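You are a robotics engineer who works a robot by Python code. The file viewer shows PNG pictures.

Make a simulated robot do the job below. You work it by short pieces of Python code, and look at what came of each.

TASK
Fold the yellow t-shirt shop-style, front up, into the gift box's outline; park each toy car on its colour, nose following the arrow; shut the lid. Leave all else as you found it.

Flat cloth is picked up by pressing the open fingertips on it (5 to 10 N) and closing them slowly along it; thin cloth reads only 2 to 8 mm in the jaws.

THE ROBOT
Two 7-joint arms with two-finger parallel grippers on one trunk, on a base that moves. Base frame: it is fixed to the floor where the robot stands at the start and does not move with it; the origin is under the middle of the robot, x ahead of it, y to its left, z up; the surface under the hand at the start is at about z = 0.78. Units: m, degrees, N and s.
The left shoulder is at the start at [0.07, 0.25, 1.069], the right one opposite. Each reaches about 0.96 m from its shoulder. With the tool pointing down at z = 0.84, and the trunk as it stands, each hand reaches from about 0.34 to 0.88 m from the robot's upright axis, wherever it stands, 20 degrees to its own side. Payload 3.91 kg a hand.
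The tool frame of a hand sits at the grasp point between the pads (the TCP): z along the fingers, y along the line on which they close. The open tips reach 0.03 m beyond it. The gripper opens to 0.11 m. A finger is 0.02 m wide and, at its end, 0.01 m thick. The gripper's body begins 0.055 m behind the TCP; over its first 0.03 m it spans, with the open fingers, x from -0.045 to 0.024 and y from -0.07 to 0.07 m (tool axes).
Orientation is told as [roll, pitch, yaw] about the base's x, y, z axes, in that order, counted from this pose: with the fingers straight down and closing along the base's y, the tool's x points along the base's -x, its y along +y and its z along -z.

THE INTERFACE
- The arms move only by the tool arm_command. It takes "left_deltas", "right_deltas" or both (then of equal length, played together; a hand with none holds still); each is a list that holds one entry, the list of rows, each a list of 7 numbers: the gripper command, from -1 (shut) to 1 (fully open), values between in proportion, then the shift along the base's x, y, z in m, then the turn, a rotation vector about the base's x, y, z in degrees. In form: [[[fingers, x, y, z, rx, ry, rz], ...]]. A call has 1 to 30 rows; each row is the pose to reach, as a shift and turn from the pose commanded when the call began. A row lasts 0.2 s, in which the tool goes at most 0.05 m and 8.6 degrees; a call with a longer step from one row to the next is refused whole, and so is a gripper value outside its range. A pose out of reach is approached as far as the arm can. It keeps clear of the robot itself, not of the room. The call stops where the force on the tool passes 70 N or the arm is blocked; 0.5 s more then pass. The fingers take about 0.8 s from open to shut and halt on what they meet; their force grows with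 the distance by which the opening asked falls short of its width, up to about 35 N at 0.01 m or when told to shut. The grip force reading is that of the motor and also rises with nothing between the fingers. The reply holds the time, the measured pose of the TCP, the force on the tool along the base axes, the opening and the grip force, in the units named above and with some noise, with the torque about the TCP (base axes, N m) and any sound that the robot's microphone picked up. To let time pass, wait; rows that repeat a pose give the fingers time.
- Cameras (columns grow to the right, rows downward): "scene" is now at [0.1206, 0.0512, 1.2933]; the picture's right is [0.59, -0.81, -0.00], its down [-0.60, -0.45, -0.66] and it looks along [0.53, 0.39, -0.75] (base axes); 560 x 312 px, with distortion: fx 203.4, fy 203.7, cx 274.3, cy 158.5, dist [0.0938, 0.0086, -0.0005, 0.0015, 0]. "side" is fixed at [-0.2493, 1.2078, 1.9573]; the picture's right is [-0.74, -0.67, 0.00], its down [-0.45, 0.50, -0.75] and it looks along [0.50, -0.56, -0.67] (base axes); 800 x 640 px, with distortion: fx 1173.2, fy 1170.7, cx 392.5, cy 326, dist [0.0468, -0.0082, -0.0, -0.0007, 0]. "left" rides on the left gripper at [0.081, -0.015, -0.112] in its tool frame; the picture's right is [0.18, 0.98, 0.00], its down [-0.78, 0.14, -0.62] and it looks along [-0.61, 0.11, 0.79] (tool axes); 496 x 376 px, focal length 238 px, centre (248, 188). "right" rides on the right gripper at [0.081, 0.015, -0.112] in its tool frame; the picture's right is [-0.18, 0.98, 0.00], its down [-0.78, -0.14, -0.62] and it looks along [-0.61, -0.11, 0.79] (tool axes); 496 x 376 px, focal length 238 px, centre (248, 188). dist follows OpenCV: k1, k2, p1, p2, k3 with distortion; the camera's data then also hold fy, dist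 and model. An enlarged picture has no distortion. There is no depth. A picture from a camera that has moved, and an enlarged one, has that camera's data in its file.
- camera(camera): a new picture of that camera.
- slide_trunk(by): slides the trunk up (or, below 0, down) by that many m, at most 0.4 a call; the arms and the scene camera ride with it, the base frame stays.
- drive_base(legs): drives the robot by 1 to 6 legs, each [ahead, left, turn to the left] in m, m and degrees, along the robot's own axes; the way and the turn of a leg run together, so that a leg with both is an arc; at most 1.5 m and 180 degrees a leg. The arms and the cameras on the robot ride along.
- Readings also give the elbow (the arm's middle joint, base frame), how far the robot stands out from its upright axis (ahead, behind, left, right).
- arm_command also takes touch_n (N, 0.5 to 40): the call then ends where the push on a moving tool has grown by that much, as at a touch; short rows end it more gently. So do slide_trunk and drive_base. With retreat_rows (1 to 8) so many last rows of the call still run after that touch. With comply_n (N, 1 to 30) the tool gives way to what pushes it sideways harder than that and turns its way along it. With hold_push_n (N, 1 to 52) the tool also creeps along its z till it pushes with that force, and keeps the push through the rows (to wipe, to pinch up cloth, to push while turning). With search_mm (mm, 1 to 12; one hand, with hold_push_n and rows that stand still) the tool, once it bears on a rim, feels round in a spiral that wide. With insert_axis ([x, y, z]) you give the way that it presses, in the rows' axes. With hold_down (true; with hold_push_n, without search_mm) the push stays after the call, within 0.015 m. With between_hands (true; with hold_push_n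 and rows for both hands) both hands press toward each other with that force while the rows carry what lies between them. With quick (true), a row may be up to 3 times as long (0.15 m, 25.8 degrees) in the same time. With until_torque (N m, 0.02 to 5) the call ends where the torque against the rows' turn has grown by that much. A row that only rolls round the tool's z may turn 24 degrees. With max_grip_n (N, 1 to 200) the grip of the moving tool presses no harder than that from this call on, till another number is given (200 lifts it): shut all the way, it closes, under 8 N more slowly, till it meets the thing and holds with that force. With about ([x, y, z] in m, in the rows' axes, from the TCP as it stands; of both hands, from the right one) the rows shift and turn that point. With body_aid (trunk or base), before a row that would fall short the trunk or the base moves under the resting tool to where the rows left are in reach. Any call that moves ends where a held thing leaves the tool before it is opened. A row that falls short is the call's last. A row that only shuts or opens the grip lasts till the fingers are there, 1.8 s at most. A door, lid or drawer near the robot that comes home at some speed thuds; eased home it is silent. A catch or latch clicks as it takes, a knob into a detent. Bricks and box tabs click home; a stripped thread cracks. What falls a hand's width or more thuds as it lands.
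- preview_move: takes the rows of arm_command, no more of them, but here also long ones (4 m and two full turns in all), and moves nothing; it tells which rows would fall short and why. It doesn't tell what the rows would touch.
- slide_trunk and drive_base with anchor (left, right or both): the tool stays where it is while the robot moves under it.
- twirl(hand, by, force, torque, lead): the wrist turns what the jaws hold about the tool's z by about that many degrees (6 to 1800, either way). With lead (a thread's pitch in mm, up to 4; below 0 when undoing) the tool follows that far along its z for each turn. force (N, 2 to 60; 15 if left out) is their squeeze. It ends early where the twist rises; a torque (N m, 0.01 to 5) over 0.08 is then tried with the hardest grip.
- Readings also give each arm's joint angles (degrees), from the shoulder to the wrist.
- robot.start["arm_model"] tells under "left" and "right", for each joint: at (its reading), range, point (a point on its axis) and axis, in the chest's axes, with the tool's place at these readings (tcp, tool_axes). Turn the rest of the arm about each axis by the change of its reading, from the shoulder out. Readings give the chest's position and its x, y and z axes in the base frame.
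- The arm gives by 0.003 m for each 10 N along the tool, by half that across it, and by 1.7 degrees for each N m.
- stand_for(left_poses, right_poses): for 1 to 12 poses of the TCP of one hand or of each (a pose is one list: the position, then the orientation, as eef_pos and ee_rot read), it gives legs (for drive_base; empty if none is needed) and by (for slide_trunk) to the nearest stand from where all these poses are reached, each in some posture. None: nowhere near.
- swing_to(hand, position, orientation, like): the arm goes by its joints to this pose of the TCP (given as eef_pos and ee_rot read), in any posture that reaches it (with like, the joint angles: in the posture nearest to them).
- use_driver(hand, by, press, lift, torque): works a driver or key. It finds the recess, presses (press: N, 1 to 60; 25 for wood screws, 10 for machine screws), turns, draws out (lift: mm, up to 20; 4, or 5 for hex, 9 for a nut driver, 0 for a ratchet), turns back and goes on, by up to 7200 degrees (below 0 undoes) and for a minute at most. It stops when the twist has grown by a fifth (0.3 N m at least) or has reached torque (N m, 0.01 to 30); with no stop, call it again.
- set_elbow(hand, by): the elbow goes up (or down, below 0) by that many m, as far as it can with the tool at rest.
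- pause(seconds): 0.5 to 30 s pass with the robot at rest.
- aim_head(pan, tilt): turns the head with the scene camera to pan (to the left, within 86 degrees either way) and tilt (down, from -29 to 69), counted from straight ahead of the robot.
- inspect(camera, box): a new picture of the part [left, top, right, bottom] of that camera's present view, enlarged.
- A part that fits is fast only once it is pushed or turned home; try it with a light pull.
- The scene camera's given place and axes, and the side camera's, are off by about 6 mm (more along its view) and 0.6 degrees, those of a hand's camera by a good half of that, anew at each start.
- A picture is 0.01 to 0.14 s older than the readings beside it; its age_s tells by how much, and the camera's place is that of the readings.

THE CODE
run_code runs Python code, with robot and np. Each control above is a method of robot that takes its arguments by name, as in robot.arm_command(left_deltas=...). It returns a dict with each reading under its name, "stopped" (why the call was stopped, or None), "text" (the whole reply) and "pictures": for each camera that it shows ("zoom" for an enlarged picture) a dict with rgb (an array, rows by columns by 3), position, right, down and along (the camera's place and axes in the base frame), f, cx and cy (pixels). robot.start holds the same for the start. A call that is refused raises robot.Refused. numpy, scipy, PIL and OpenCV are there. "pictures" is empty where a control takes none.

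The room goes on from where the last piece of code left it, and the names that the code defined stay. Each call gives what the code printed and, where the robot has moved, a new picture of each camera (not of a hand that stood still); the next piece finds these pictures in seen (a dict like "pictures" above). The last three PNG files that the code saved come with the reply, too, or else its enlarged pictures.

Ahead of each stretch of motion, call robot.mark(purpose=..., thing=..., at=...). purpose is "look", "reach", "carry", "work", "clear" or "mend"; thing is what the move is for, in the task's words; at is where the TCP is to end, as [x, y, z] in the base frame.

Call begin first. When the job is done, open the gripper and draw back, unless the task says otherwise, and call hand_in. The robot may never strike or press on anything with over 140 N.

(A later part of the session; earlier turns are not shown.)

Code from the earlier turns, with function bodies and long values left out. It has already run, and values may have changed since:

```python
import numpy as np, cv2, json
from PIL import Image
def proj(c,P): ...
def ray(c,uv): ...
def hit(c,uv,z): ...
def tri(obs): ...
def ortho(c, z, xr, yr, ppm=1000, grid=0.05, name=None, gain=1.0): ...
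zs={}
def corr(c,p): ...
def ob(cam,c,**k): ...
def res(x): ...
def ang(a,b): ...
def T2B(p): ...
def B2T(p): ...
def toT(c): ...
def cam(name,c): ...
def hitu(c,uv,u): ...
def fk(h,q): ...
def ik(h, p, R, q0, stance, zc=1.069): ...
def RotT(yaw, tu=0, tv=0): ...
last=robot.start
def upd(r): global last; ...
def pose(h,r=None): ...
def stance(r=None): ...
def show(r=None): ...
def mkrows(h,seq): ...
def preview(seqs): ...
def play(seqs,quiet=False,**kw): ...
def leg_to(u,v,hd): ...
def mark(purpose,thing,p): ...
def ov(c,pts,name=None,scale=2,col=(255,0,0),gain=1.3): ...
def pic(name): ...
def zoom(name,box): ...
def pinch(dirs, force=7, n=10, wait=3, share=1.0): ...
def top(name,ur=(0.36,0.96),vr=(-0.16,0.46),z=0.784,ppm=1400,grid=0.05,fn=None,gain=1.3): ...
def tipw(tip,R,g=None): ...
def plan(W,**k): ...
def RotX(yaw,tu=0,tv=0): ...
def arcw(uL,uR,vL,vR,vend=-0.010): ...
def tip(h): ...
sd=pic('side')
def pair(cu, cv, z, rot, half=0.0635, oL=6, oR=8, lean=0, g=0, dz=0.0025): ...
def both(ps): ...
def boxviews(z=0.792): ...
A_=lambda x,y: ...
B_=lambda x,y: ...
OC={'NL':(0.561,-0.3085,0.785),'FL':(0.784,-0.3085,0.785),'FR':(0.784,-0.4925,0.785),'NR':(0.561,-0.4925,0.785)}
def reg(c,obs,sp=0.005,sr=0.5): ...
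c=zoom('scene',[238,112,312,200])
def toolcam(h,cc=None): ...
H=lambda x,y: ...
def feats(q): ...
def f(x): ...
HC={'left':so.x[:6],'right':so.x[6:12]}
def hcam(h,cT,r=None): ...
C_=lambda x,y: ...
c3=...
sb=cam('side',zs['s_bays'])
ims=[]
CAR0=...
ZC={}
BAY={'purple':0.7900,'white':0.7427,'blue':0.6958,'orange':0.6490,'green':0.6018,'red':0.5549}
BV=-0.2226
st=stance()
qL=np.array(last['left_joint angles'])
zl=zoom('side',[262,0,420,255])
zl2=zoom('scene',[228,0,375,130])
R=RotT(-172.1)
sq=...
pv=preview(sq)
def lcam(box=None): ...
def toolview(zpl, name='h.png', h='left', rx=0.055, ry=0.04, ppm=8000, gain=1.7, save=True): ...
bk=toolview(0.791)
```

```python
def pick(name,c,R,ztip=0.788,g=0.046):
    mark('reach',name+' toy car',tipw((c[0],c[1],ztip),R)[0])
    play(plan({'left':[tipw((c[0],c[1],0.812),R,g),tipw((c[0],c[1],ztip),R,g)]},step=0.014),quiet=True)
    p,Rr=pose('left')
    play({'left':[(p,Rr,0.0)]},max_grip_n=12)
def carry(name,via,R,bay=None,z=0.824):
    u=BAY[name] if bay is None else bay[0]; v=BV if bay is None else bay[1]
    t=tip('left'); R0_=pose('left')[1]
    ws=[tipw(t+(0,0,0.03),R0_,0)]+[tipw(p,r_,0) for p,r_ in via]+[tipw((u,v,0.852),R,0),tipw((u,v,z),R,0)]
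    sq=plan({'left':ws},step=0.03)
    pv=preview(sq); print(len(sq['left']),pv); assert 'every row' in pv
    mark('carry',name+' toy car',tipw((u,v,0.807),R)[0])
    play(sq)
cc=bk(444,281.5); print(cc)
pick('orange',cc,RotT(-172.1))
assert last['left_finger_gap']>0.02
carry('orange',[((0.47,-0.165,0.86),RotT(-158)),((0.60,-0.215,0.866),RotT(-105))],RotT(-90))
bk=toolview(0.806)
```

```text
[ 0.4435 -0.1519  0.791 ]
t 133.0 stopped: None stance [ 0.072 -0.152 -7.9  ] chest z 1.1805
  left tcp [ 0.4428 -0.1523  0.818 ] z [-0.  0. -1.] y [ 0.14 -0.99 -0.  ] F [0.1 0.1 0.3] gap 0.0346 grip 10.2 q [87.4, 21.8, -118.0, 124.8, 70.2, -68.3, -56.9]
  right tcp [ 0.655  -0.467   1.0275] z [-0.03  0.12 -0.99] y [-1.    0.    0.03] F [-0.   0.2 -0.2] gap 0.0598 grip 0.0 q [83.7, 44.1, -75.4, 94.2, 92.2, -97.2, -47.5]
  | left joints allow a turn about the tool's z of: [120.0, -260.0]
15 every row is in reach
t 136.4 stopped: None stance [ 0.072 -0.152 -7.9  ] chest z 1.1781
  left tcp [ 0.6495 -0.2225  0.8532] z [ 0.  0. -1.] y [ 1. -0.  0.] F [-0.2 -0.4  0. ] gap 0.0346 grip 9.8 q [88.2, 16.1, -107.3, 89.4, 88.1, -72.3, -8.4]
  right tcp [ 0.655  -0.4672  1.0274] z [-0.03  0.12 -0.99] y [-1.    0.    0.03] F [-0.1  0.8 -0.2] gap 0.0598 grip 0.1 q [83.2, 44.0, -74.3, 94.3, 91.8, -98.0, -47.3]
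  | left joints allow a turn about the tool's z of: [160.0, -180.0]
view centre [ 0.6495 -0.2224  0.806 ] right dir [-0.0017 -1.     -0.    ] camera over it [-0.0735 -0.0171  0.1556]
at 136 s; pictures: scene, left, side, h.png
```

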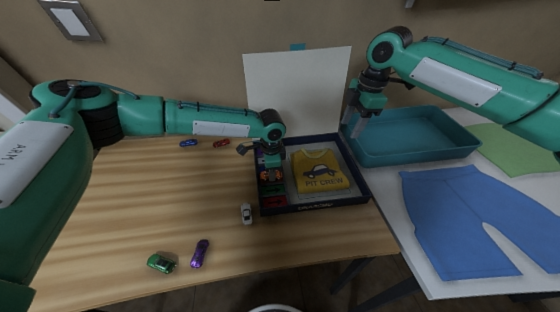

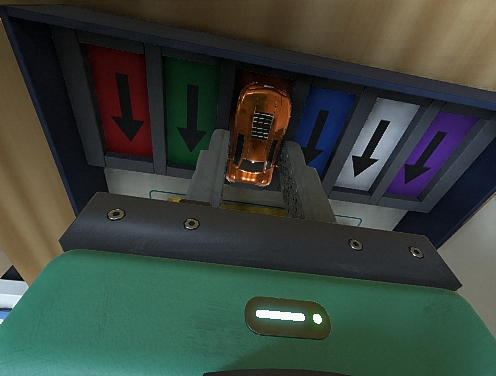

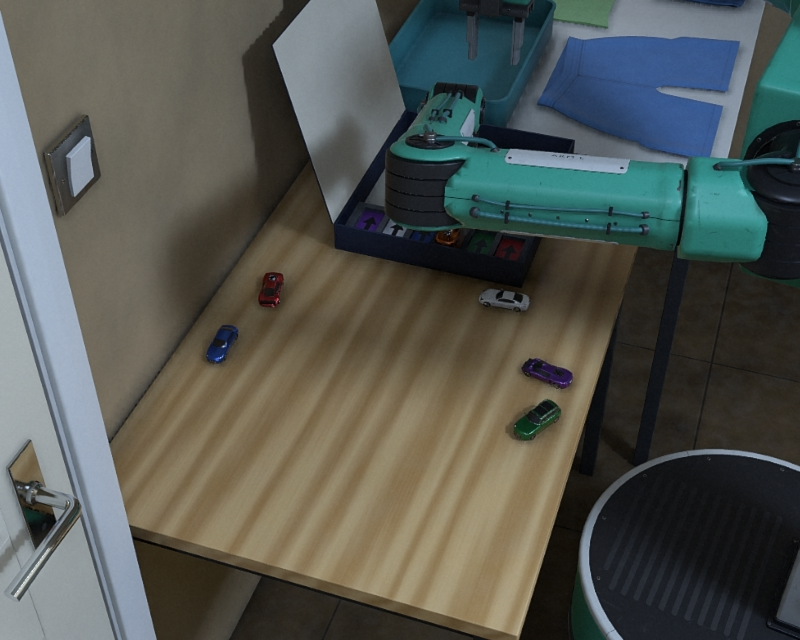

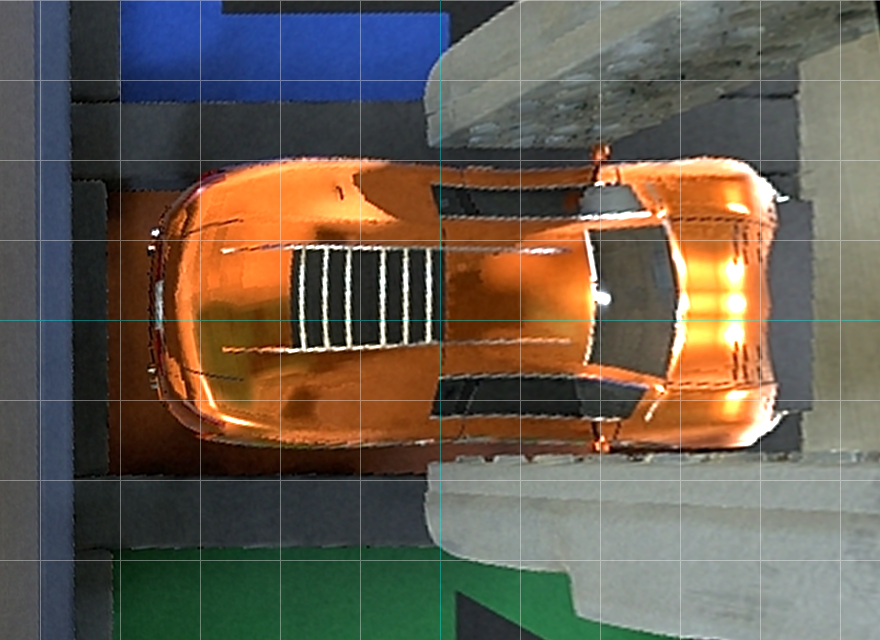

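```python
cl=lcam([20,10,496,230])
im=ortho(cl,0.806,(0.51,0.83),(-0.285,-0.16),ppm=4000,grid=0.01,gain=2.0)
Image.fromarray(np.rot90(im,-1)).save('h.png')
im0=ortho(cl,0.806,(0.51,0.83),(-0.20,-0.188),ppm=10000,grid=None).astype(float).mean(1)
gr=np.abs(np.diff(cv2.GaussianBlur(im0,(1,9),0),axis=0)).sum(1)
from scipy.signal import find_peaks
pk,_=find_peaks(gr,height=2.0,distance=20); print([(round(0.83-(i+0.5)/1e4,4),round(gr[i],1)) for i in pk])
uv=proj(pic('scene'),(0.65,-0.22,0.82)); z=zoom('scene',[uv[0]-47,uv[1]-26,uv[0]+47,uv[1]+26]); Image.fromarray(cv2.resize(z['rgb'],None,fx=1.6,fy=1.6,interpolation=cv2.INTER_CUBIC)).save('h2.png')
```

```text
[(np.float64(0.8153), np.float64(13.0)), (np.float64(0.8016), np.float64(7.8)), (np.float64(0.7946), np.float64(3.1)), (np.float64(0.7806), np.float64(8.7)), (np.float64(0.7734), np.float64(9.1)), (np.float64(0.765), np.float64(8.8)), (np.float64(0.756), np.float64(9.3)), (np.float64(0.7507), np.float64(34.2)), (np.float64(0.7372), np.float64(32.1)), (np.float64(0.7303), np.float64(29.4)), (np.float64(0.7252), np.float64(3.0)), (np.float64(0.7208), np.float64(19.0)), (np.float64(0.7102), np.float64(9.1)), (np.float64(0.7068), np.float64(2.9)), (np.float64(0.694), np.float64(6.1)), (np.float64(0.6876), np.float64(4.5)), (np.float64(0.677), np.float64(3.1)), (np.float64(0.6688), np.float64(9.4)), (np.float64(0.6666), np.float64(2.6)), (np.float64(0.6628), np.float64(3.3)), (np.float64(0.6604), np.float64(3.8)), (np.float64(0.6422), np.float64(5.5)), (np.float64(0.6382), np.float64(2.7)), (np.float64(0.6362), np.float64(17.6)), (np.float64(0.6336), np.float64(4.8)), (np.float64(0.6295), np.float64(7.5)), (np.float64(0.6212), np.float64(5.8)), (np.float64(0.6083), np.float64(4.6)), (np.float64(0.6012), np.float64(3.8)), (np.float64(0.5882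), np.float64(3.1)), (np.float64(0.5862), np.float64(8.8)), (np.float64(0.577), np.float64(8.6)), (np.float64(0.5656), np.float64(2.8)), (np.float64(0.5583), np.float64(2.9)), (np.float64(0.5448), np.float64(2.6)), (np.float64(0.5407), np.float64(5.6)), (np.float64(0.527), np.float64(5.9))]
at 136 s; pictures: h.png, h2.png
```

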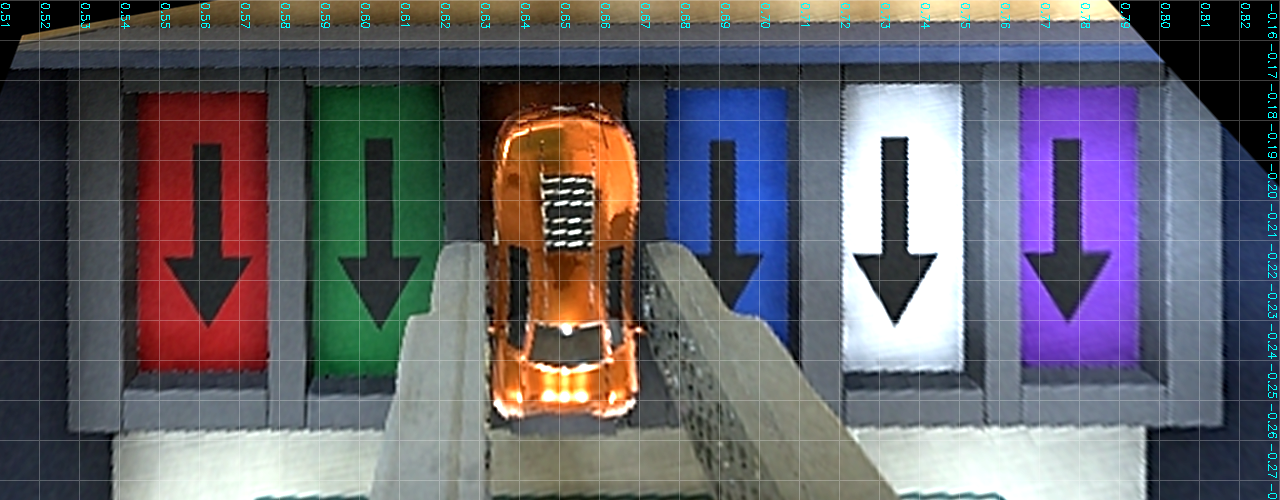

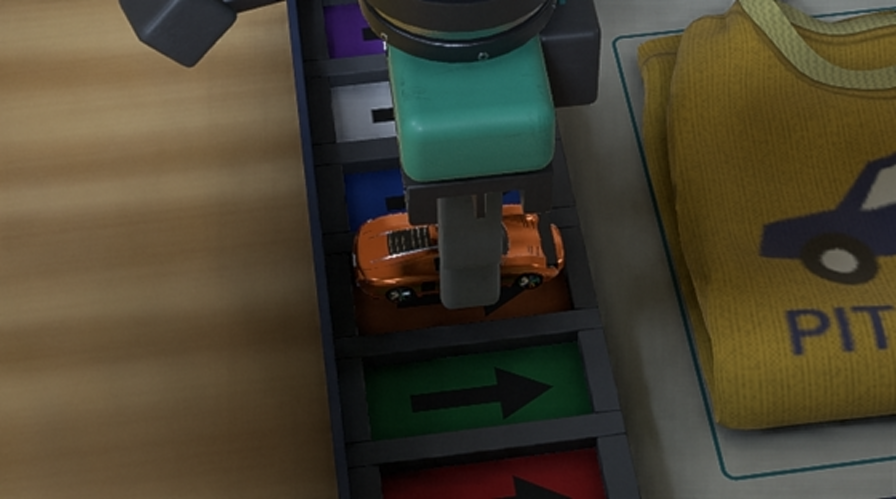

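```python
HC['left'][2]=-0.001
BAY={'red':0.5553,'green':0.6023,'orange':0.6493,'blue':0.6966,'white':0.7436,'purple':0.7907}; BV=-0.2228
def setdown(name,u,v,R,zend=0.802):
    mark('carry',name+' toy car',tipw((u,v,0.806),R)[0])
    z0=tip('left')[2]
    zsq=[z for z in(0.818,0.813,0.810,0.8075,0.805,zend) if z<z0]
    play({'left':[tipw((u,v,z),R,0) for z in zsq]},touch_n=2)
    print('tip',tip('left'))
def release(name,extra=0.006):
    p,R=pose('left'); g=last['left_finger_gap']+extra
    mark('clear',name+' toy car',p+(0,0,0.05))
    play({'left':[(p+(0,0,0.0005),R,g),(p+(0,0,0.001),R,g)]+[(p-R[:,2]*d,R,g) for d in(0.008,0.022,0.04,0.05)]},quiet=True)
setdown('orange',0.6493,-0.2226,RotT(-90))
bk=toolview(0.805)
```

```text
t 138.4 stopped: stopped in row 6 (left hand): the force on the tool changed by as much as was asked; the commanded pose now lies on the row's line, as far along as the tool got stance [ 0.072 -0.152 -7.9  ] chest z 1.1788
  left tcp [ 0.6494 -0.2231  0.8341] z [-0. -0. -1.] y [ 1. -0. -0.] F [-0.  -0.3  0.3] gap 0.0346 grip 9.7 q [87.0, 15.6, -108.8, 88.4, 87.4, -70.0, -8.7]
  right tcp [ 0.655  -0.4672  1.0275] z [-0.03  0.12 -0.99] y [-1.    0.    0.03] F [-0.1  0.5 -0.3] gap 0.0598 grip 0.1 q [83.2, 44.0, -74.3, 94.2, 91.8, -97.9, -47.4]
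  | left joints allow a turn about the tool's z of: [160.0, -180.0]
  | stopped in row 6 (left hand): the force on the tool changed by as much as was asked; the commanded pose now lies on the row's line, as far along as the tool got
tip [ 0.6493 -0.2232  0.8041]
view centre [ 0.6493 -0.2232  0.805 ] right dir [-0.0017 -1.     -0.    ] camera over it [-0.0748 -0.0169  0.1432]
at 138 s; pictures: scene, left, side, h.png
```

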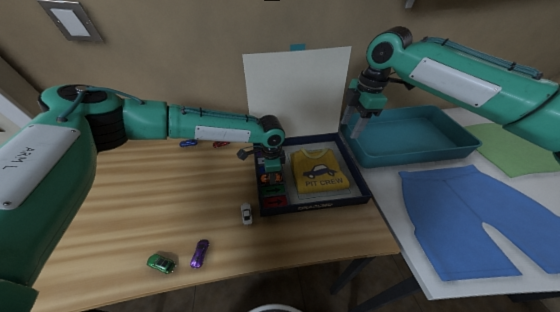

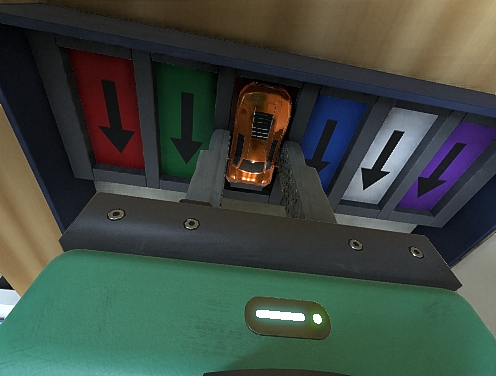

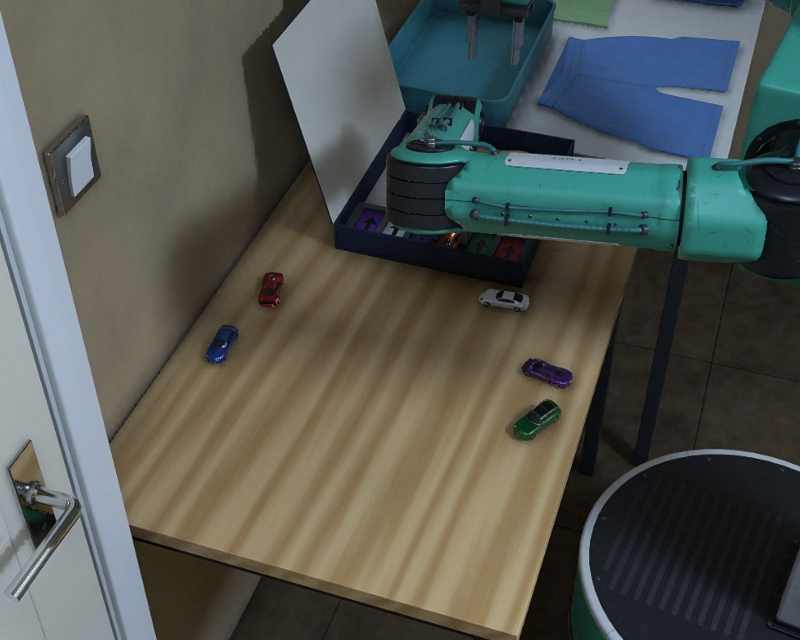

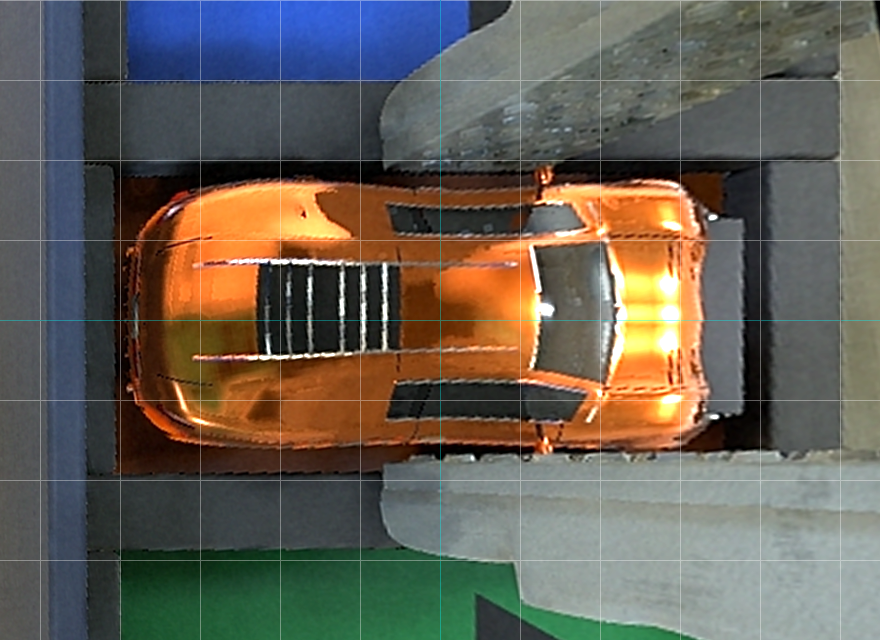

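```python
def reach(name,via,R,c=None,z=0.828):
    c=c or CAR0[name]
    ws=[tipw(p,r_,0.05) for p,r_ in via]+[tipw((c[0],c[1],z),R,0.052)]
    sq=plan({'left':ws}); pv=preview(sq); print(len(sq['left']),pv); assert 'every row' in pv
    mark('reach',name+' toy car',tipw((c[0],c[1],0.788),R)[0])
    play(sq)
release('orange')
reach('purple',[((0.60,-0.15,0.872),RotT(-72)),((0.455,-0.005,0.858),RotT(-20))],RotT(-13.6),c=(0.433,0.010))
bk=toolview(0.791)
uv=proj(pic('scene'),(0.65,-0.22,0.81)); z=zoom('scene',[uv[0]-47,uv[1]-30,uv[0]+47,uv[1]+30]); Image.fromarray(z['rgb']).save('h2.png')
```

```text
13 every row is in reach
t 143.5 stopped: None stance [ 0.072 -0.152 -7.9  ] chest z 1.1808
  left tcp [0.4335 0.0097 0.8573] z [ 0. -0. -1.] y [0.23 0.97 0.  ] F [-0.  -0.3  0.1] gap 0.0526 grip 0.1 q [86.7, 54.4, -115.9, 141.1, 65.4, -74.1, 84.9]
  right tcp [ 0.655  -0.4663  1.0276] z [-0.03  0.12 -0.99] y [-1.    0.    0.03] F [-0.2  0.3  0. ] gap 0.0598 grip 0.0 q [83.2, 43.9, -74.7, 94.1, 91.8, -97.6, -47.5]
  | left joints allow a turn about the tool's z of: [260.0, -90.0]
view centre [0.4336 0.0096 0.791 ] right dir [ 0.9724 -0.2334 -0.    ] camera over it [-0.0747 -0.0156  0.1804]
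at 144 s; pictures: scene, left, side, h.png, h2.png
```

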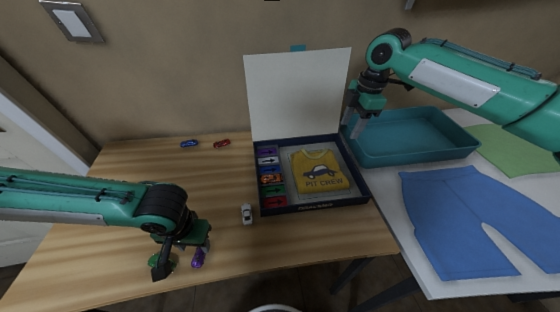

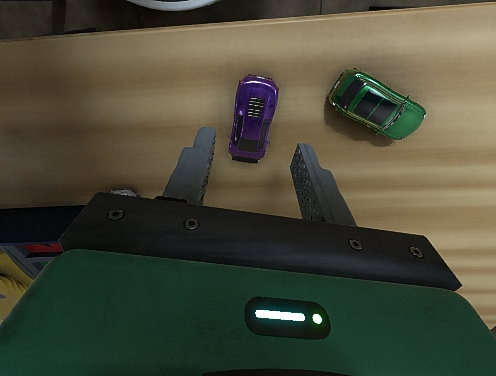

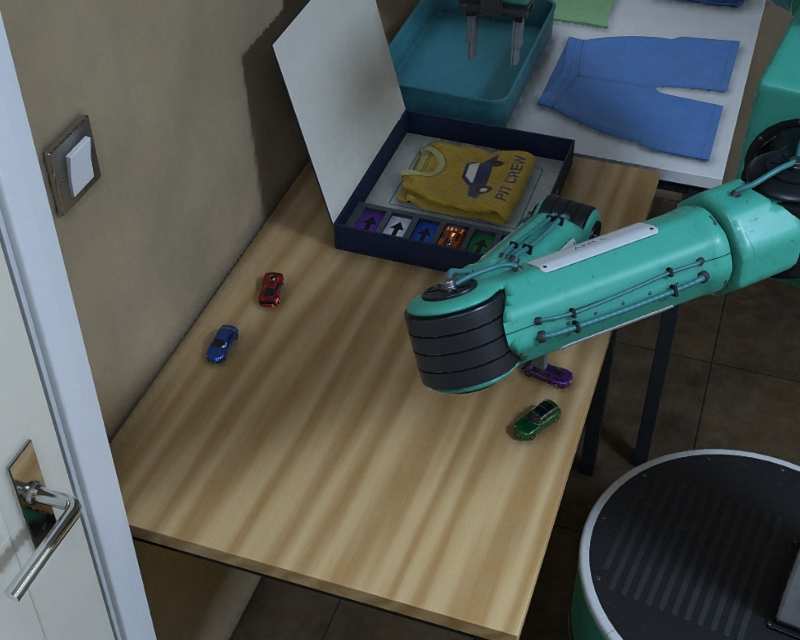

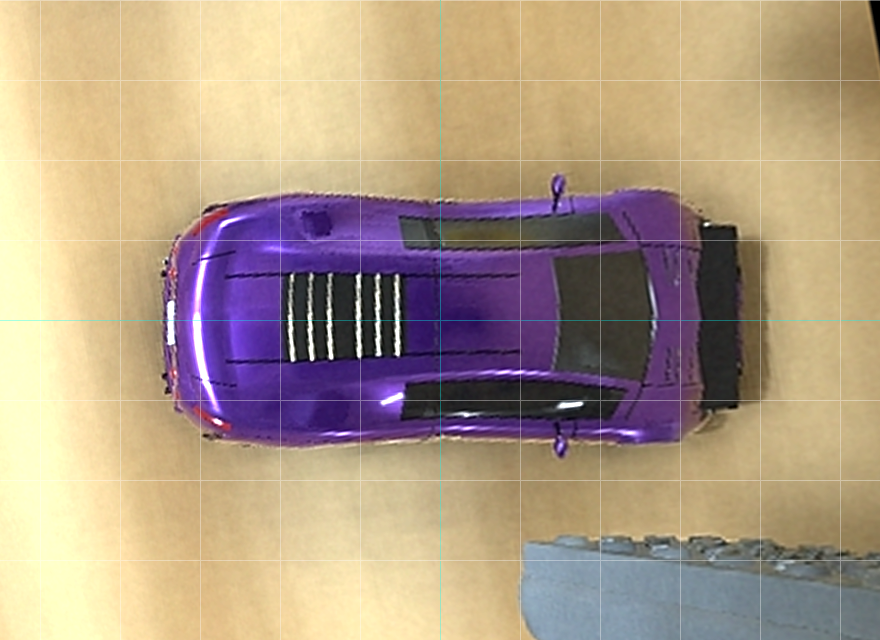

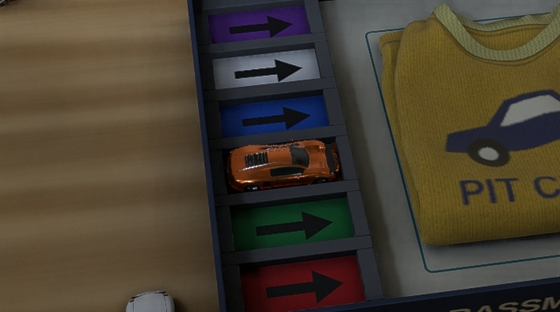

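```python
cc=(bk(162,318,0.786)+bk(742,318,0.788))/2; print(cc)
cc=cc-0.001*np.array([0.97,-0.23,0])
pick('purple',cc,RotT(-13.2))
assert last['left_finger_gap']>0.02
RP=RotT(-90,6)
carry('purple',[((0.48,-0.03,0.858),RotT(-26)),((0.72,-0.20,0.868),RotT(-80,5))],RP,bay=(0.790,BV))
bk=toolview(0.805)
s=zoom('side',[300,110,450,270])
```

```text
[0.4367 0.0095 0.787 ]
t 146.4 stopped: None stance [ 0.072 -0.152 -7.9  ] chest z 1.1802
  left tcp [0.4357 0.0095 0.8182] z [-0.01  0.   -1.  ] y [0.22 0.97 0.  ] F [-0.4 -0.1  0.2] gap 0.0337 grip 10.5 q [83.0, 52.8, -118.7, 137.5, 60.6, -71.0, 85.4]
  right tcp [ 0.655  -0.4663  1.0276] z [-0.03  0.12 -0.99] y [-1.    0.    0.03] F [-0.2  0.4 -0.1] gap 0.0598 grip 0.0 q [83.2, 43.9, -74.6, 94.1, 91.8, -97.6, -47.5]
  | left joints allow a turn about the tool's z of: [270.0, -90.0]
19 every row is in reach
t 151.3 stopped: None stance [ 0.072 -0.152 -7.9  ] chest z 1.1795
  left tcp [ 0.7863 -0.2223  0.8537] z [ 0.11 -0.   -0.99] y [ 0.99 -0.    0.11] F [ 0.4 -0.2 -0.1] gap 0.0337 grip 9.5 q [86.9, 10.1, -106.8, 64.3, 88.8, -69.9, -26.6]
  right tcp [ 0.6548 -0.4674  1.0275] z [-0.03  0.12 -0.99] y [-1.    0.    0.03] F [-0.3  0.4 -0.3] gap 0.0598 grip 0.0 q [83.3, 44.0, -74.6, 94.3, 91.9, -97.7, -47.4]
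  | left joints allow a turn about the tool's z of: [140.0, -200.0]
view centre [ 0.7896 -0.2223  0.805 ] right dir [-0.0035 -1.     -0.    ] camera over it [-0.0743 -0.0325  0.1606]
at 151 s; pictures: scene, left, side, h.png
```

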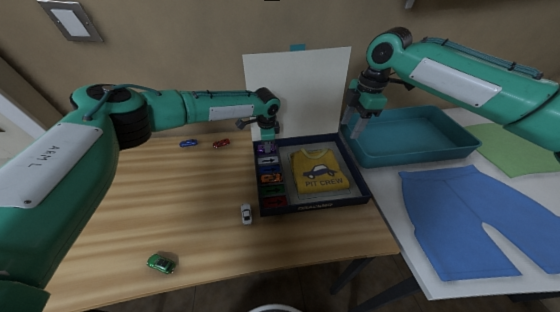

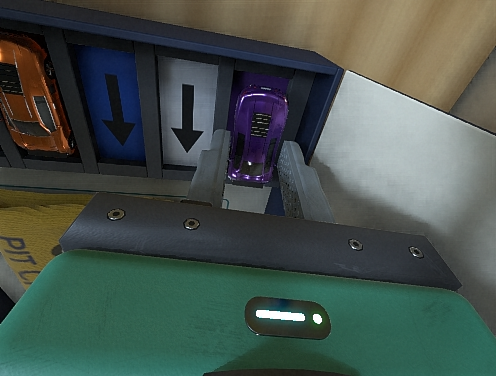

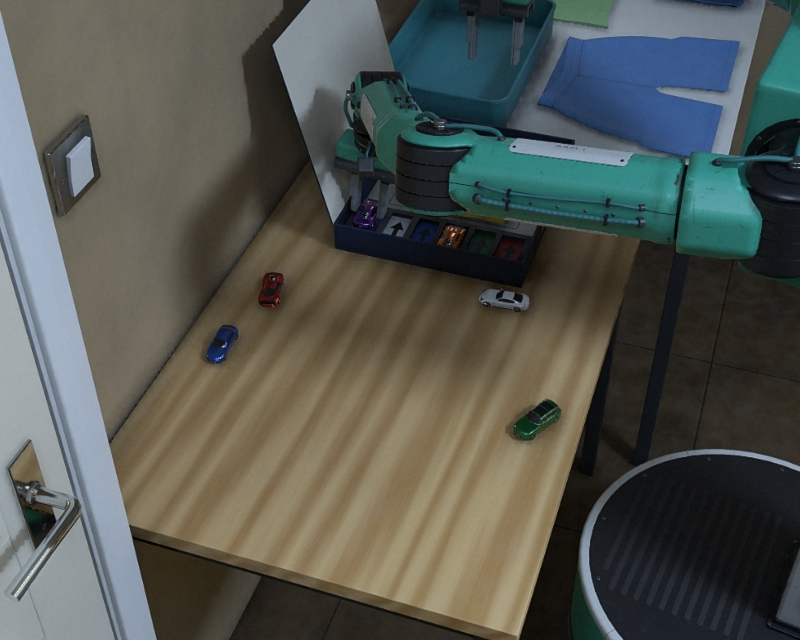

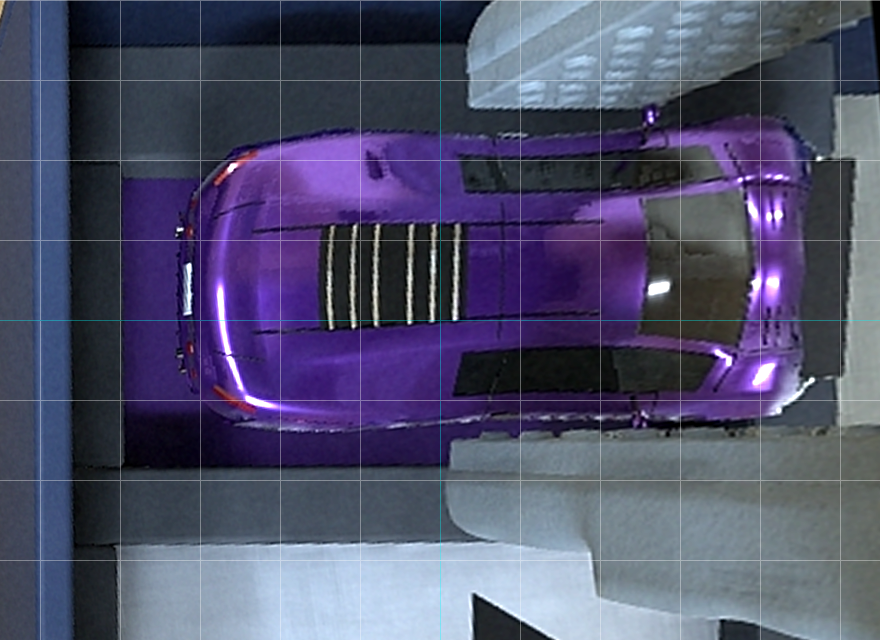

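```python
setdown('purple',0.7899,-0.2221,RP,zend=0.8035)
bk=toolview(0.805,name='h2.png')
assert tip('left')[2]<0.8095
release('purple',extra=0.005)
reach('white',[((0.72,-0.20,0.872),RotT(-68,3)),((0.56,-0.125,0.862),RotT(-6))],RotT(2.2),c=(0.534,-0.116),z=0.83)
bk=toolview(0.791)
uv=proj(pic('scene'),(0.72,-0.22,0.81)); z=zoom('scene',[uv[0]-47,uv[1]-30,uv[0]+47,uv[1]+30]); Image.fromarray(z['rgb']).save('h3.png')
```

```text
t 153.2 stopped: stopped in row 6 (left hand): the force on the tool changed by as much as was asked; the commanded pose now lies on the row's line, as far along as the tool got stance [ 0.072 -0.152 -7.9  ] chest z 1.1795
  left tcp [ 0.7876 -0.2222  0.836 ] z [ 0.1  0.  -1. ] y [ 1.  -0.   0.1] F [ 0.6 -0.1  0.2] gap 0.0337 grip 10.4 q [85.1, 9.4, -106.7, 62.3, 88.4, -69.4, -27.7]
  right tcp [ 0.6548 -0.4674  1.0274] z [-0.03  0.12 -0.99] y [-1.    0.    0.03] F [-0.1  0.6 -0.2] gap 0.0598 grip 0.2 q [83.3, 44.0, -74.6, 94.3, 91.9, -97.7, -47.4]
  | left joints allow a turn about the tool's z of: [140.0, -200.0]
  | stopped in row 6 (left hand): the force on the tool changed by as much as was asked; the commanded pose now lies on the row's line, as far along as the tool got
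tip [ 0.7906 -0.2222  0.8061]
view centre [ 0.7906 -0.2222  0.805 ] right dir [-0.0035 -1.     -0.    ] camera over it [-0.0739 -0.0314  0.1433]
15 every row is in reach
t 158.6 stopped: None stance [ 0.072 -0.152 -7.9  ] chest z 1.1801
  left tcp [ 0.5333 -0.1157  0.86  ] z [ 0.    0.01 -1.  ] y [-0.05  1.    0.01] F [-0.4 -0.2  0.2] gap 0.0506 grip 0.1 q [89.0, 32.7, -110.2, 119.1, 78.5, -72.7, 98.7]
  right tcp [ 0.6548 -0.4671  1.0276] z [-0.03  0.12 -0.99] y [-1.    0.    0.03] F [-0.5  0.4  0. ] gap 0.0598 grip 0.0 q [83.2, 44.0, -74.6, 94.2, 91.8, -97.6, -47.4]
  | left joints allow a turn about the tool's z of: [270.0, -80.0]
view centre [ 0.5333 -0.1155  0.791 ] right dir [ 0.9989  0.0471 -0.    ] camera over it [-0.0745 -0.0162  0.183 ]
at 159 s; pictures: scene, left, side, h2.png, h.png, h3.png
```

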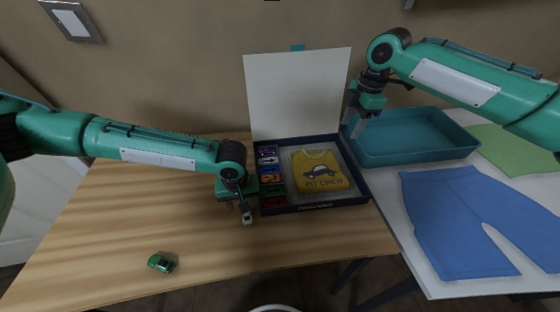

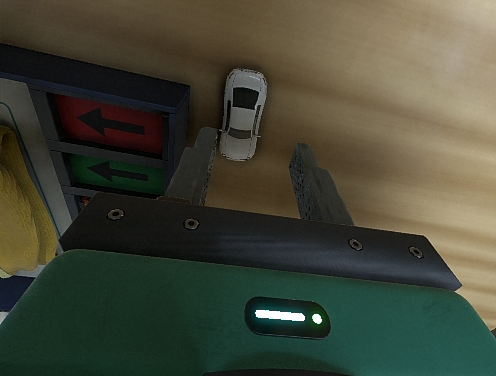

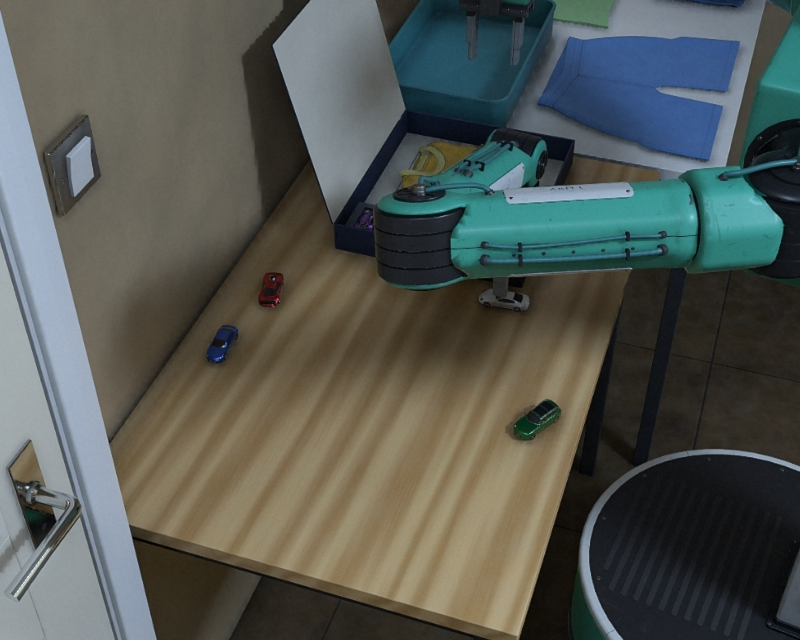

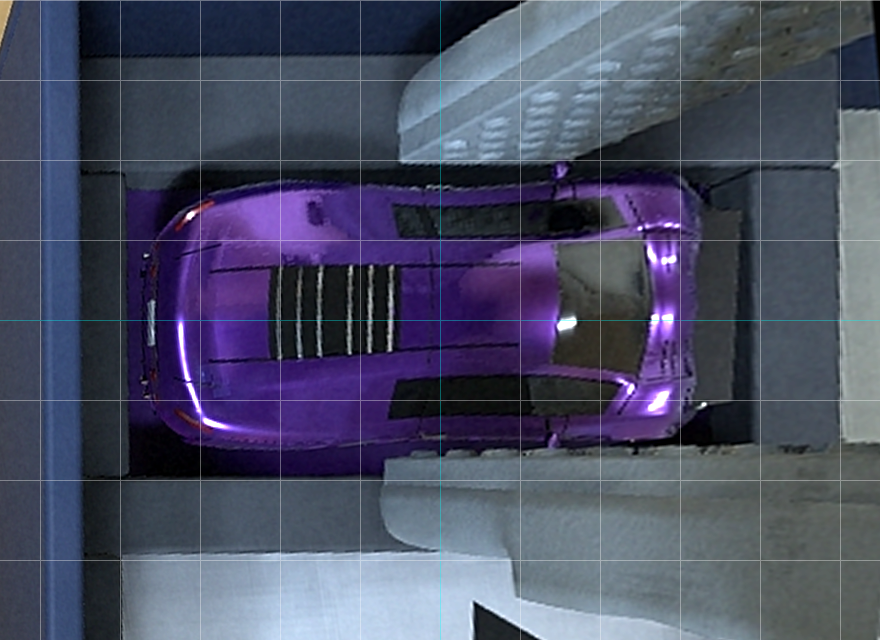

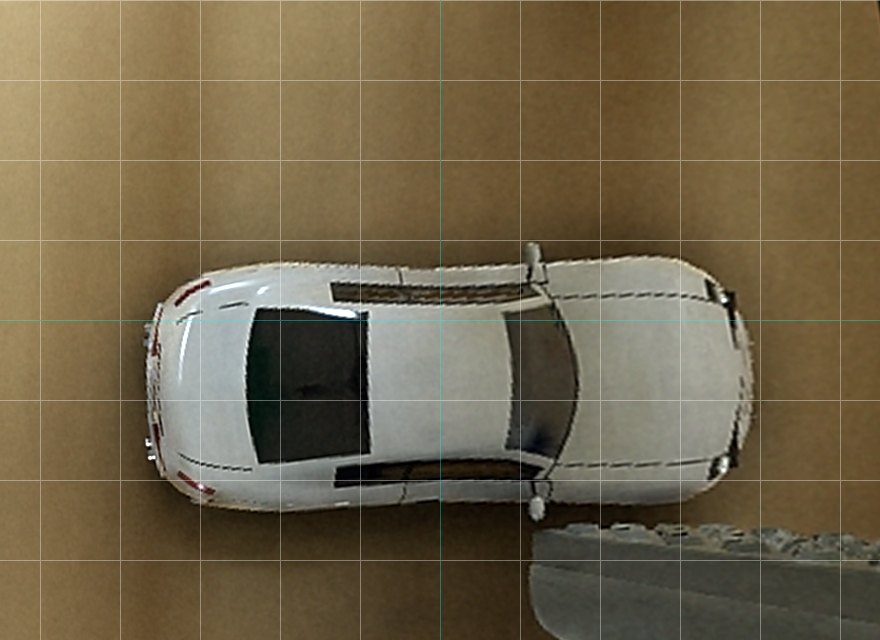

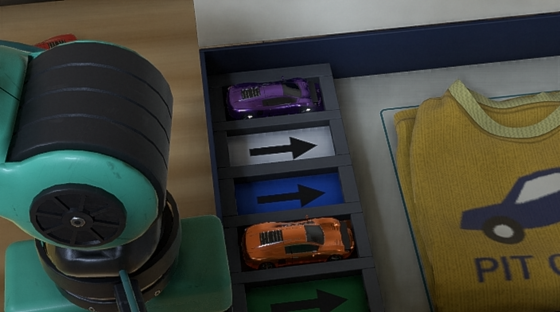

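```python
cc=(bk(146,390,0.786)+bk(755,377,0.788))/2; print(cc)
cc=cc-0.002*np.array([1,0.06,0])
pick('white',cc,RotT(3.7),g=0.043)
assert last['left_finger_gap']>0.02
carry('white',[((0.56,-0.13,0.856),RotT(-12)),((0.70,-0.205,0.866),RotT(-76))],RotT(-90),bay=(0.7432,-0.2222))
bk=toolview(0.805,gain=1.3)
```

```text
[ 0.5365 -0.1231  0.787 ]
t 161.5 stopped: None stance [ 0.072 -0.152 -7.9  ] chest z 1.181
  left tcp [ 0.5351 -0.123   0.8186] z [ 0.  0. -1.] y [-0.06  1.    0.  ] F [-0.3 -0.3  0.1] gap 0.0326 grip 10.0 q [85.3, 30.7, -112.5, 115.6, 74.4, -69.6, 99.8]
  right tcp [ 0.6549 -0.4669  1.0276] z [-0.03  0.12 -0.99] y [-1.    0.    0.03] F [0.2 0.5 0.2] gap 0.0598 grip 0.1 q [83.1, 44.0, -74.6, 94.2, 91.8, -97.5, -47.5]
  | left joints allow a turn about the tool's z of: [270.0, -80.0]
17 every row is in reach
t 165.3 stopped: None stance [ 0.072 -0.152 -7.9  ] chest z 1.18
  left tcp [ 0.7429 -0.2227  0.8527] z [-0.  0. -1.] y [1. 0. 0.] F [-0.1 -0.5 -0.2] gap 0.0326 grip 9.8 q [86.1, 12.0, -104.9, 70.0, 91.6, -73.9, -24.0]
  right tcp [ 0.6549 -0.4675  1.0275] z [-0.03  0.12 -0.99] y [-1.    0.    0.03] F [-0.3  0.2 -0.2] gap 0.0598 grip 0.2 q [83.3, 44.0, -74.6, 94.3, 91.9, -97.7, -47.4]
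  | left joints allow a turn about the tool's z of: [140.0, -200.0]
view centre [ 0.7429 -0.2226  0.805 ] right dir [ 0. -1. -0.] camera over it [-0.0738 -0.0173  0.1624]
at 165 s; pictures: scene, left, side, h.png
```

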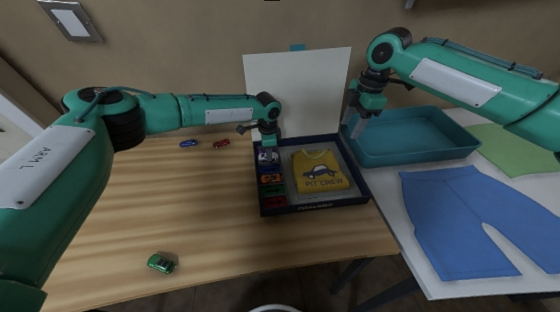

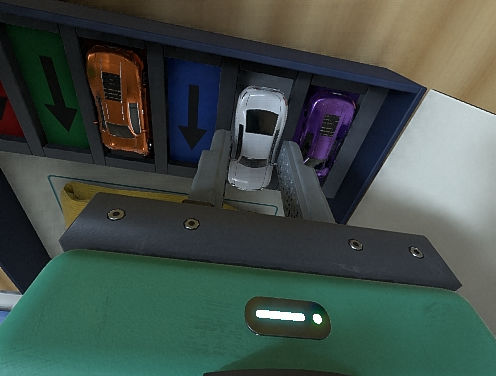

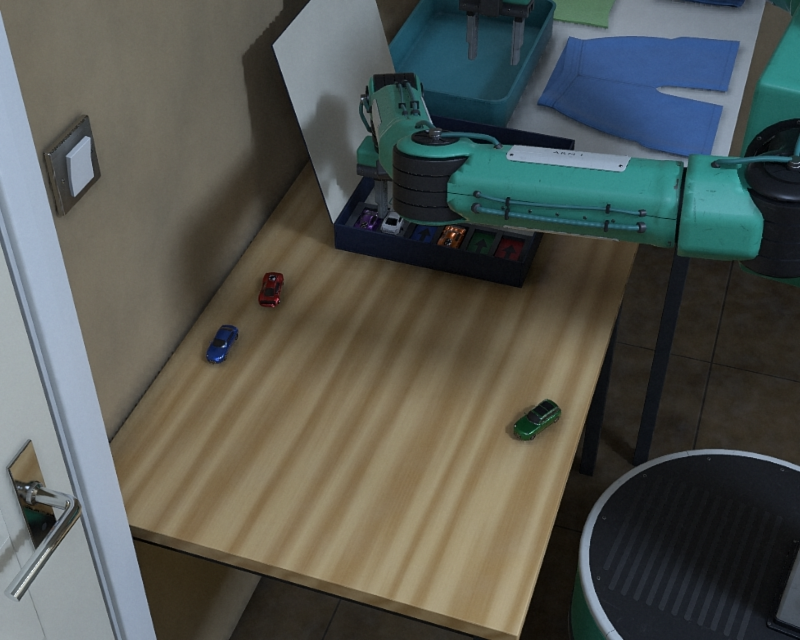

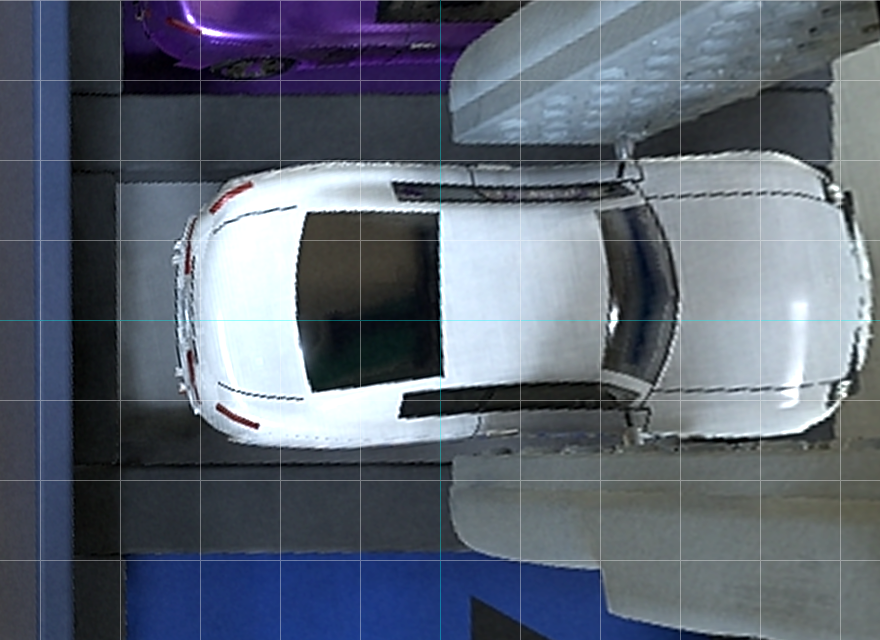

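```python
setdown('white',0.7431,-0.2211,RotT(-90.7))
bk=toolview(0.805,name='h2.png',gain=1.3)
assert tip('left')[2]<0.8075
release('white',extra=0.005)
reach('green',[((0.68,-0.16,0.872),RotT(-62)),((0.46,0.075,0.862),RotT(50))],RotT(61.1),c=(0.424,0.105),z=0.83)
bk=toolview(0.793)
uv=proj(pic('scene'),(0.72,-0.22,0.81)); z=zoom('scene',[uv[0]-47,uv[1]-30,uv[0]+47,uv[1]+30]); Image.fromarray(z['rgb']).save('h3.png')
```

```text
t 167.3 stopped: stopped in row 6 (left hand): the force on the tool changed by as much as was asked; the commanded pose now lies on the row's line, as far along as the tool got stance [ 0.072 -0.152 -7.9  ] chest z 1.1805
  left tcp [ 0.7438 -0.2208  0.8342] z [-0. -0. -1.] y [ 1.   -0.01 -0.  ] F [-0.2 -0.7  0.1] gap 0.0326 grip 9.9 q [84.9, 11.7, -106.0, 68.7, 91.4, -72.1, -25.5]
  right tcp [ 0.6548 -0.4674  1.0274] z [-0.03  0.12 -0.99] y [-1.    0.    0.03] F [-0.1  0.3 -0.1] gap 0.0598 grip 0.1 q [83.2, 44.0, -74.6, 94.3, 91.8, -97.6, -47.4]
  | left joints allow a turn about the tool's z of: [140.0, -200.0]
  | stopped in row 6 (left hand): the force on the tool changed by as much as was asked; the commanded pose now lies on the row's line, as far along as the tool got
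tip [ 0.7437 -0.2208  0.8042]
view centre [ 0.7437 -0.2208  0.805 ] right dir [-0.014  -0.9999 -0.    ] camera over it [-0.0744 -0.0169  0.1435]
22 every row is in reach
t 174.7 stopped: None stance [ 0.072 -0.152 -7.9  ] chest z 1.1803
  left tcp [0.4243 0.1044 0.8605] z [ 0.  0. -1.] y [-0.88  0.48 -0.  ] F [-0.1 -0.5  0.1] gap 0.0518 grip 0.2 q [86.5, 75.7, -116.6, 144.0, 64.0, -73.7, 141.2]
  right tcp [ 0.6551 -0.4658  1.0276] z [-0.03  0.12 -0.99] y [-1.    0.    0.03] F [0.1 0.4 0. ] gap 0.0598 grip 0.0 q [83.2, 43.9, -74.6, 94.0, 91.8, -97.6, -47.6]
  | left joints allow a turn about the tool's z of: [310.0, -30.0]
view centre [0.4244 0.1045 0.793 ] right dir [ 0.4833  0.8755 -0.    ] camera over it [-0.0732 -0.0149  0.1817]
at 175 s; pictures: scene, left, side, h2.png, h.png, h3.png
```

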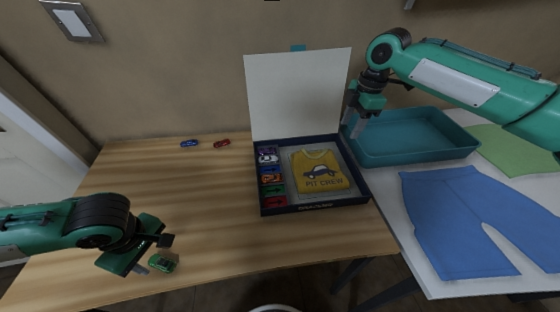

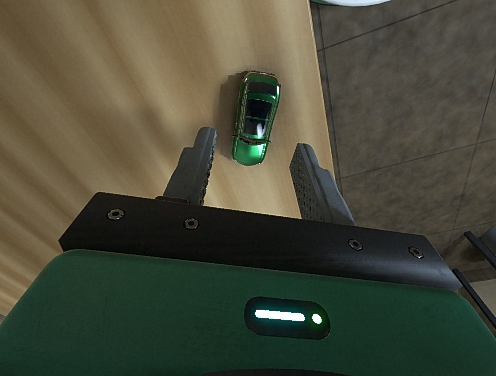

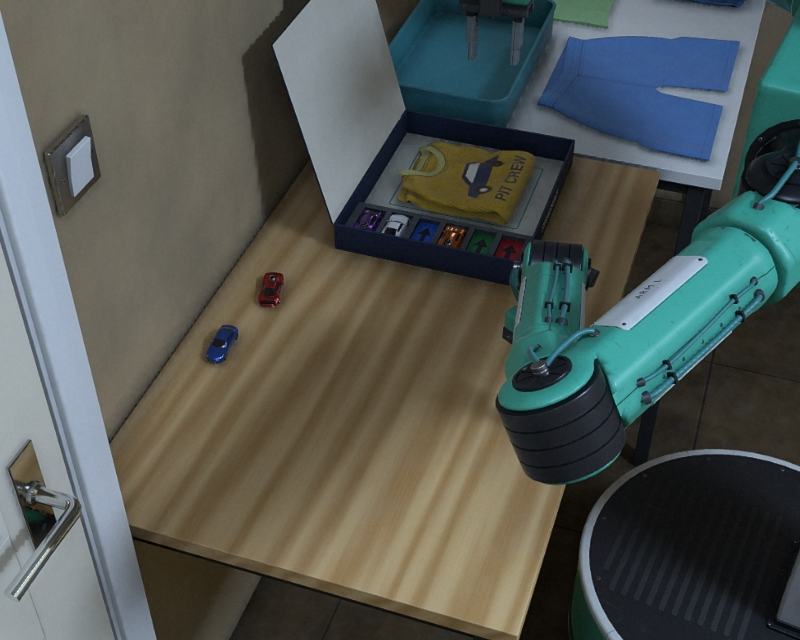

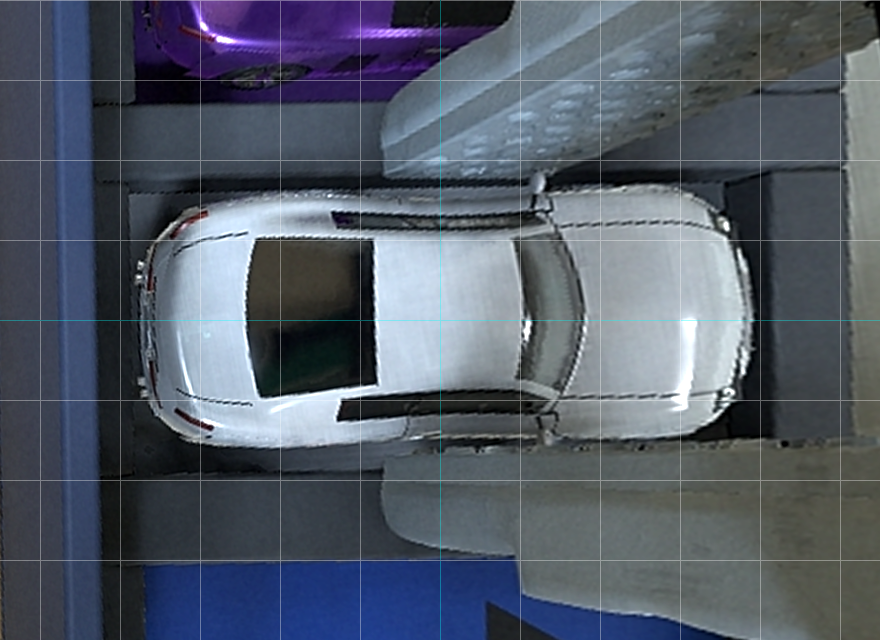

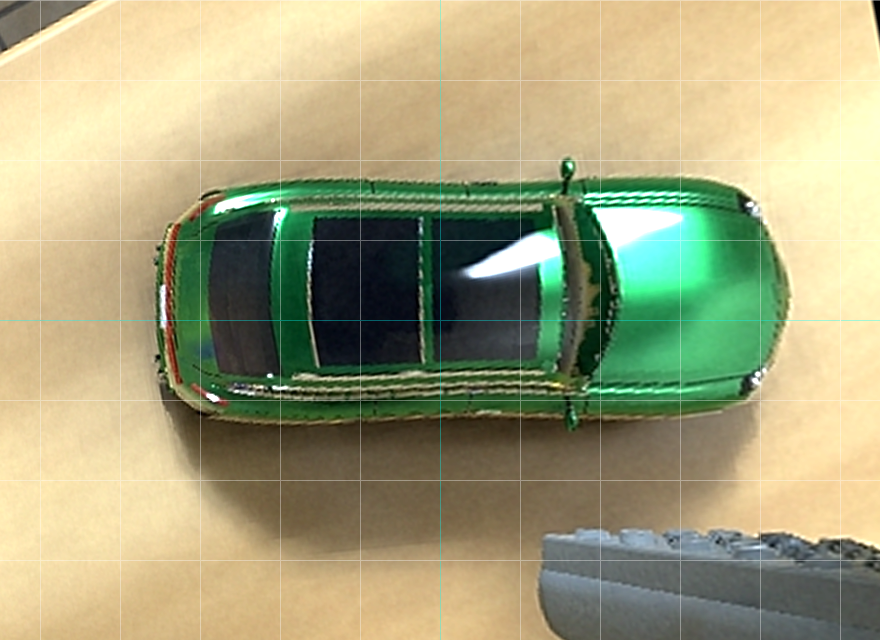

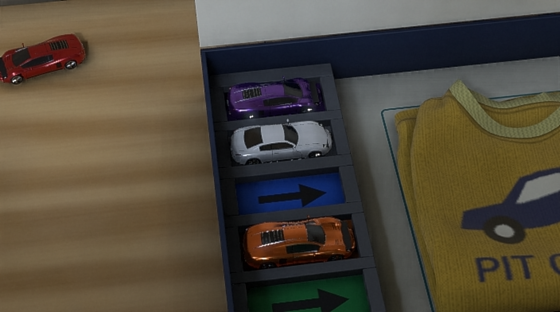

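```python
cc=(bk(156,303,0.787)+bk(791,294,0.792))/2; print(cc)
cc=cc-0.001*np.array([0.48,0.875,0])
pick('green',cc,RotT(61.7),g=0.044)
assert last['left_finger_gap']>0.02
carry('green',[((0.45,0.07,0.85),RotT(44)),((0.575,-0.18,0.868),RotT(-70))],RotT(-90),bay=(0.6023,-0.2225))
bk=toolview(0.805,gain=1.7)
```

```text
[0.4243 0.1104 0.7895]
t 178.0 stopped: None stance [ 0.072 -0.152 -7.9  ] chest z 1.1805
  left tcp [0.424  0.1097 0.8174] z [-0.  0. -1.] y [-0.88  0.48  0.  ] F [ 0.5 -1.1  1.3] gap 0.032 grip 10.1 q [82.7, 73.8, -120.9, 140.2, 57.9, -68.6, 142.4]
  right tcp [ 0.6549 -0.4659  1.0277] z [-0.03  0.12 -0.99] y [-1.    0.    0.03] F [ 0.1  0.4 -0.2] gap 0.0598 grip 0.1 q [83.2, 43.9, -74.6, 94.0, 91.8, -97.6, -47.6]
  | left joints allow a turn about the tool's z of: [320.0, -30.0]
24 every row is in reach
t 183.8 stopped: None stance [ 0.072 -0.152 -7.9  ] chest z 1.1787
  left tcp [ 0.6023 -0.2227  0.8537] z [-0. -0. -1.] y [ 1.  0. -0.] F [ 0.  -0.4 -0.2] gap 0.032 grip 9.7 q [89.5, 16.8, -109.3, 97.6, 86.8, -70.5, -0.7]
  right tcp [ 0.6548 -0.4672  1.0275] z [-0.03  0.12 -0.99] y [-1.    0.    0.03] F [-0.4  0.7  0. ] gap 0.0598 grip 0.1 q [83.4, 44.0, -74.5, 94.2, 91.9, -97.8, -47.4]
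  | left joints allow a turn about the tool's z of: [170.0, -170.0]
view centre [ 0.6022 -0.2228  0.805 ] right dir [ 0.0017 -1.     -0.    ] camera over it [-0.075  -0.0167  0.163 ]
at 184 s; pictures: scene, left, side, h.png
```

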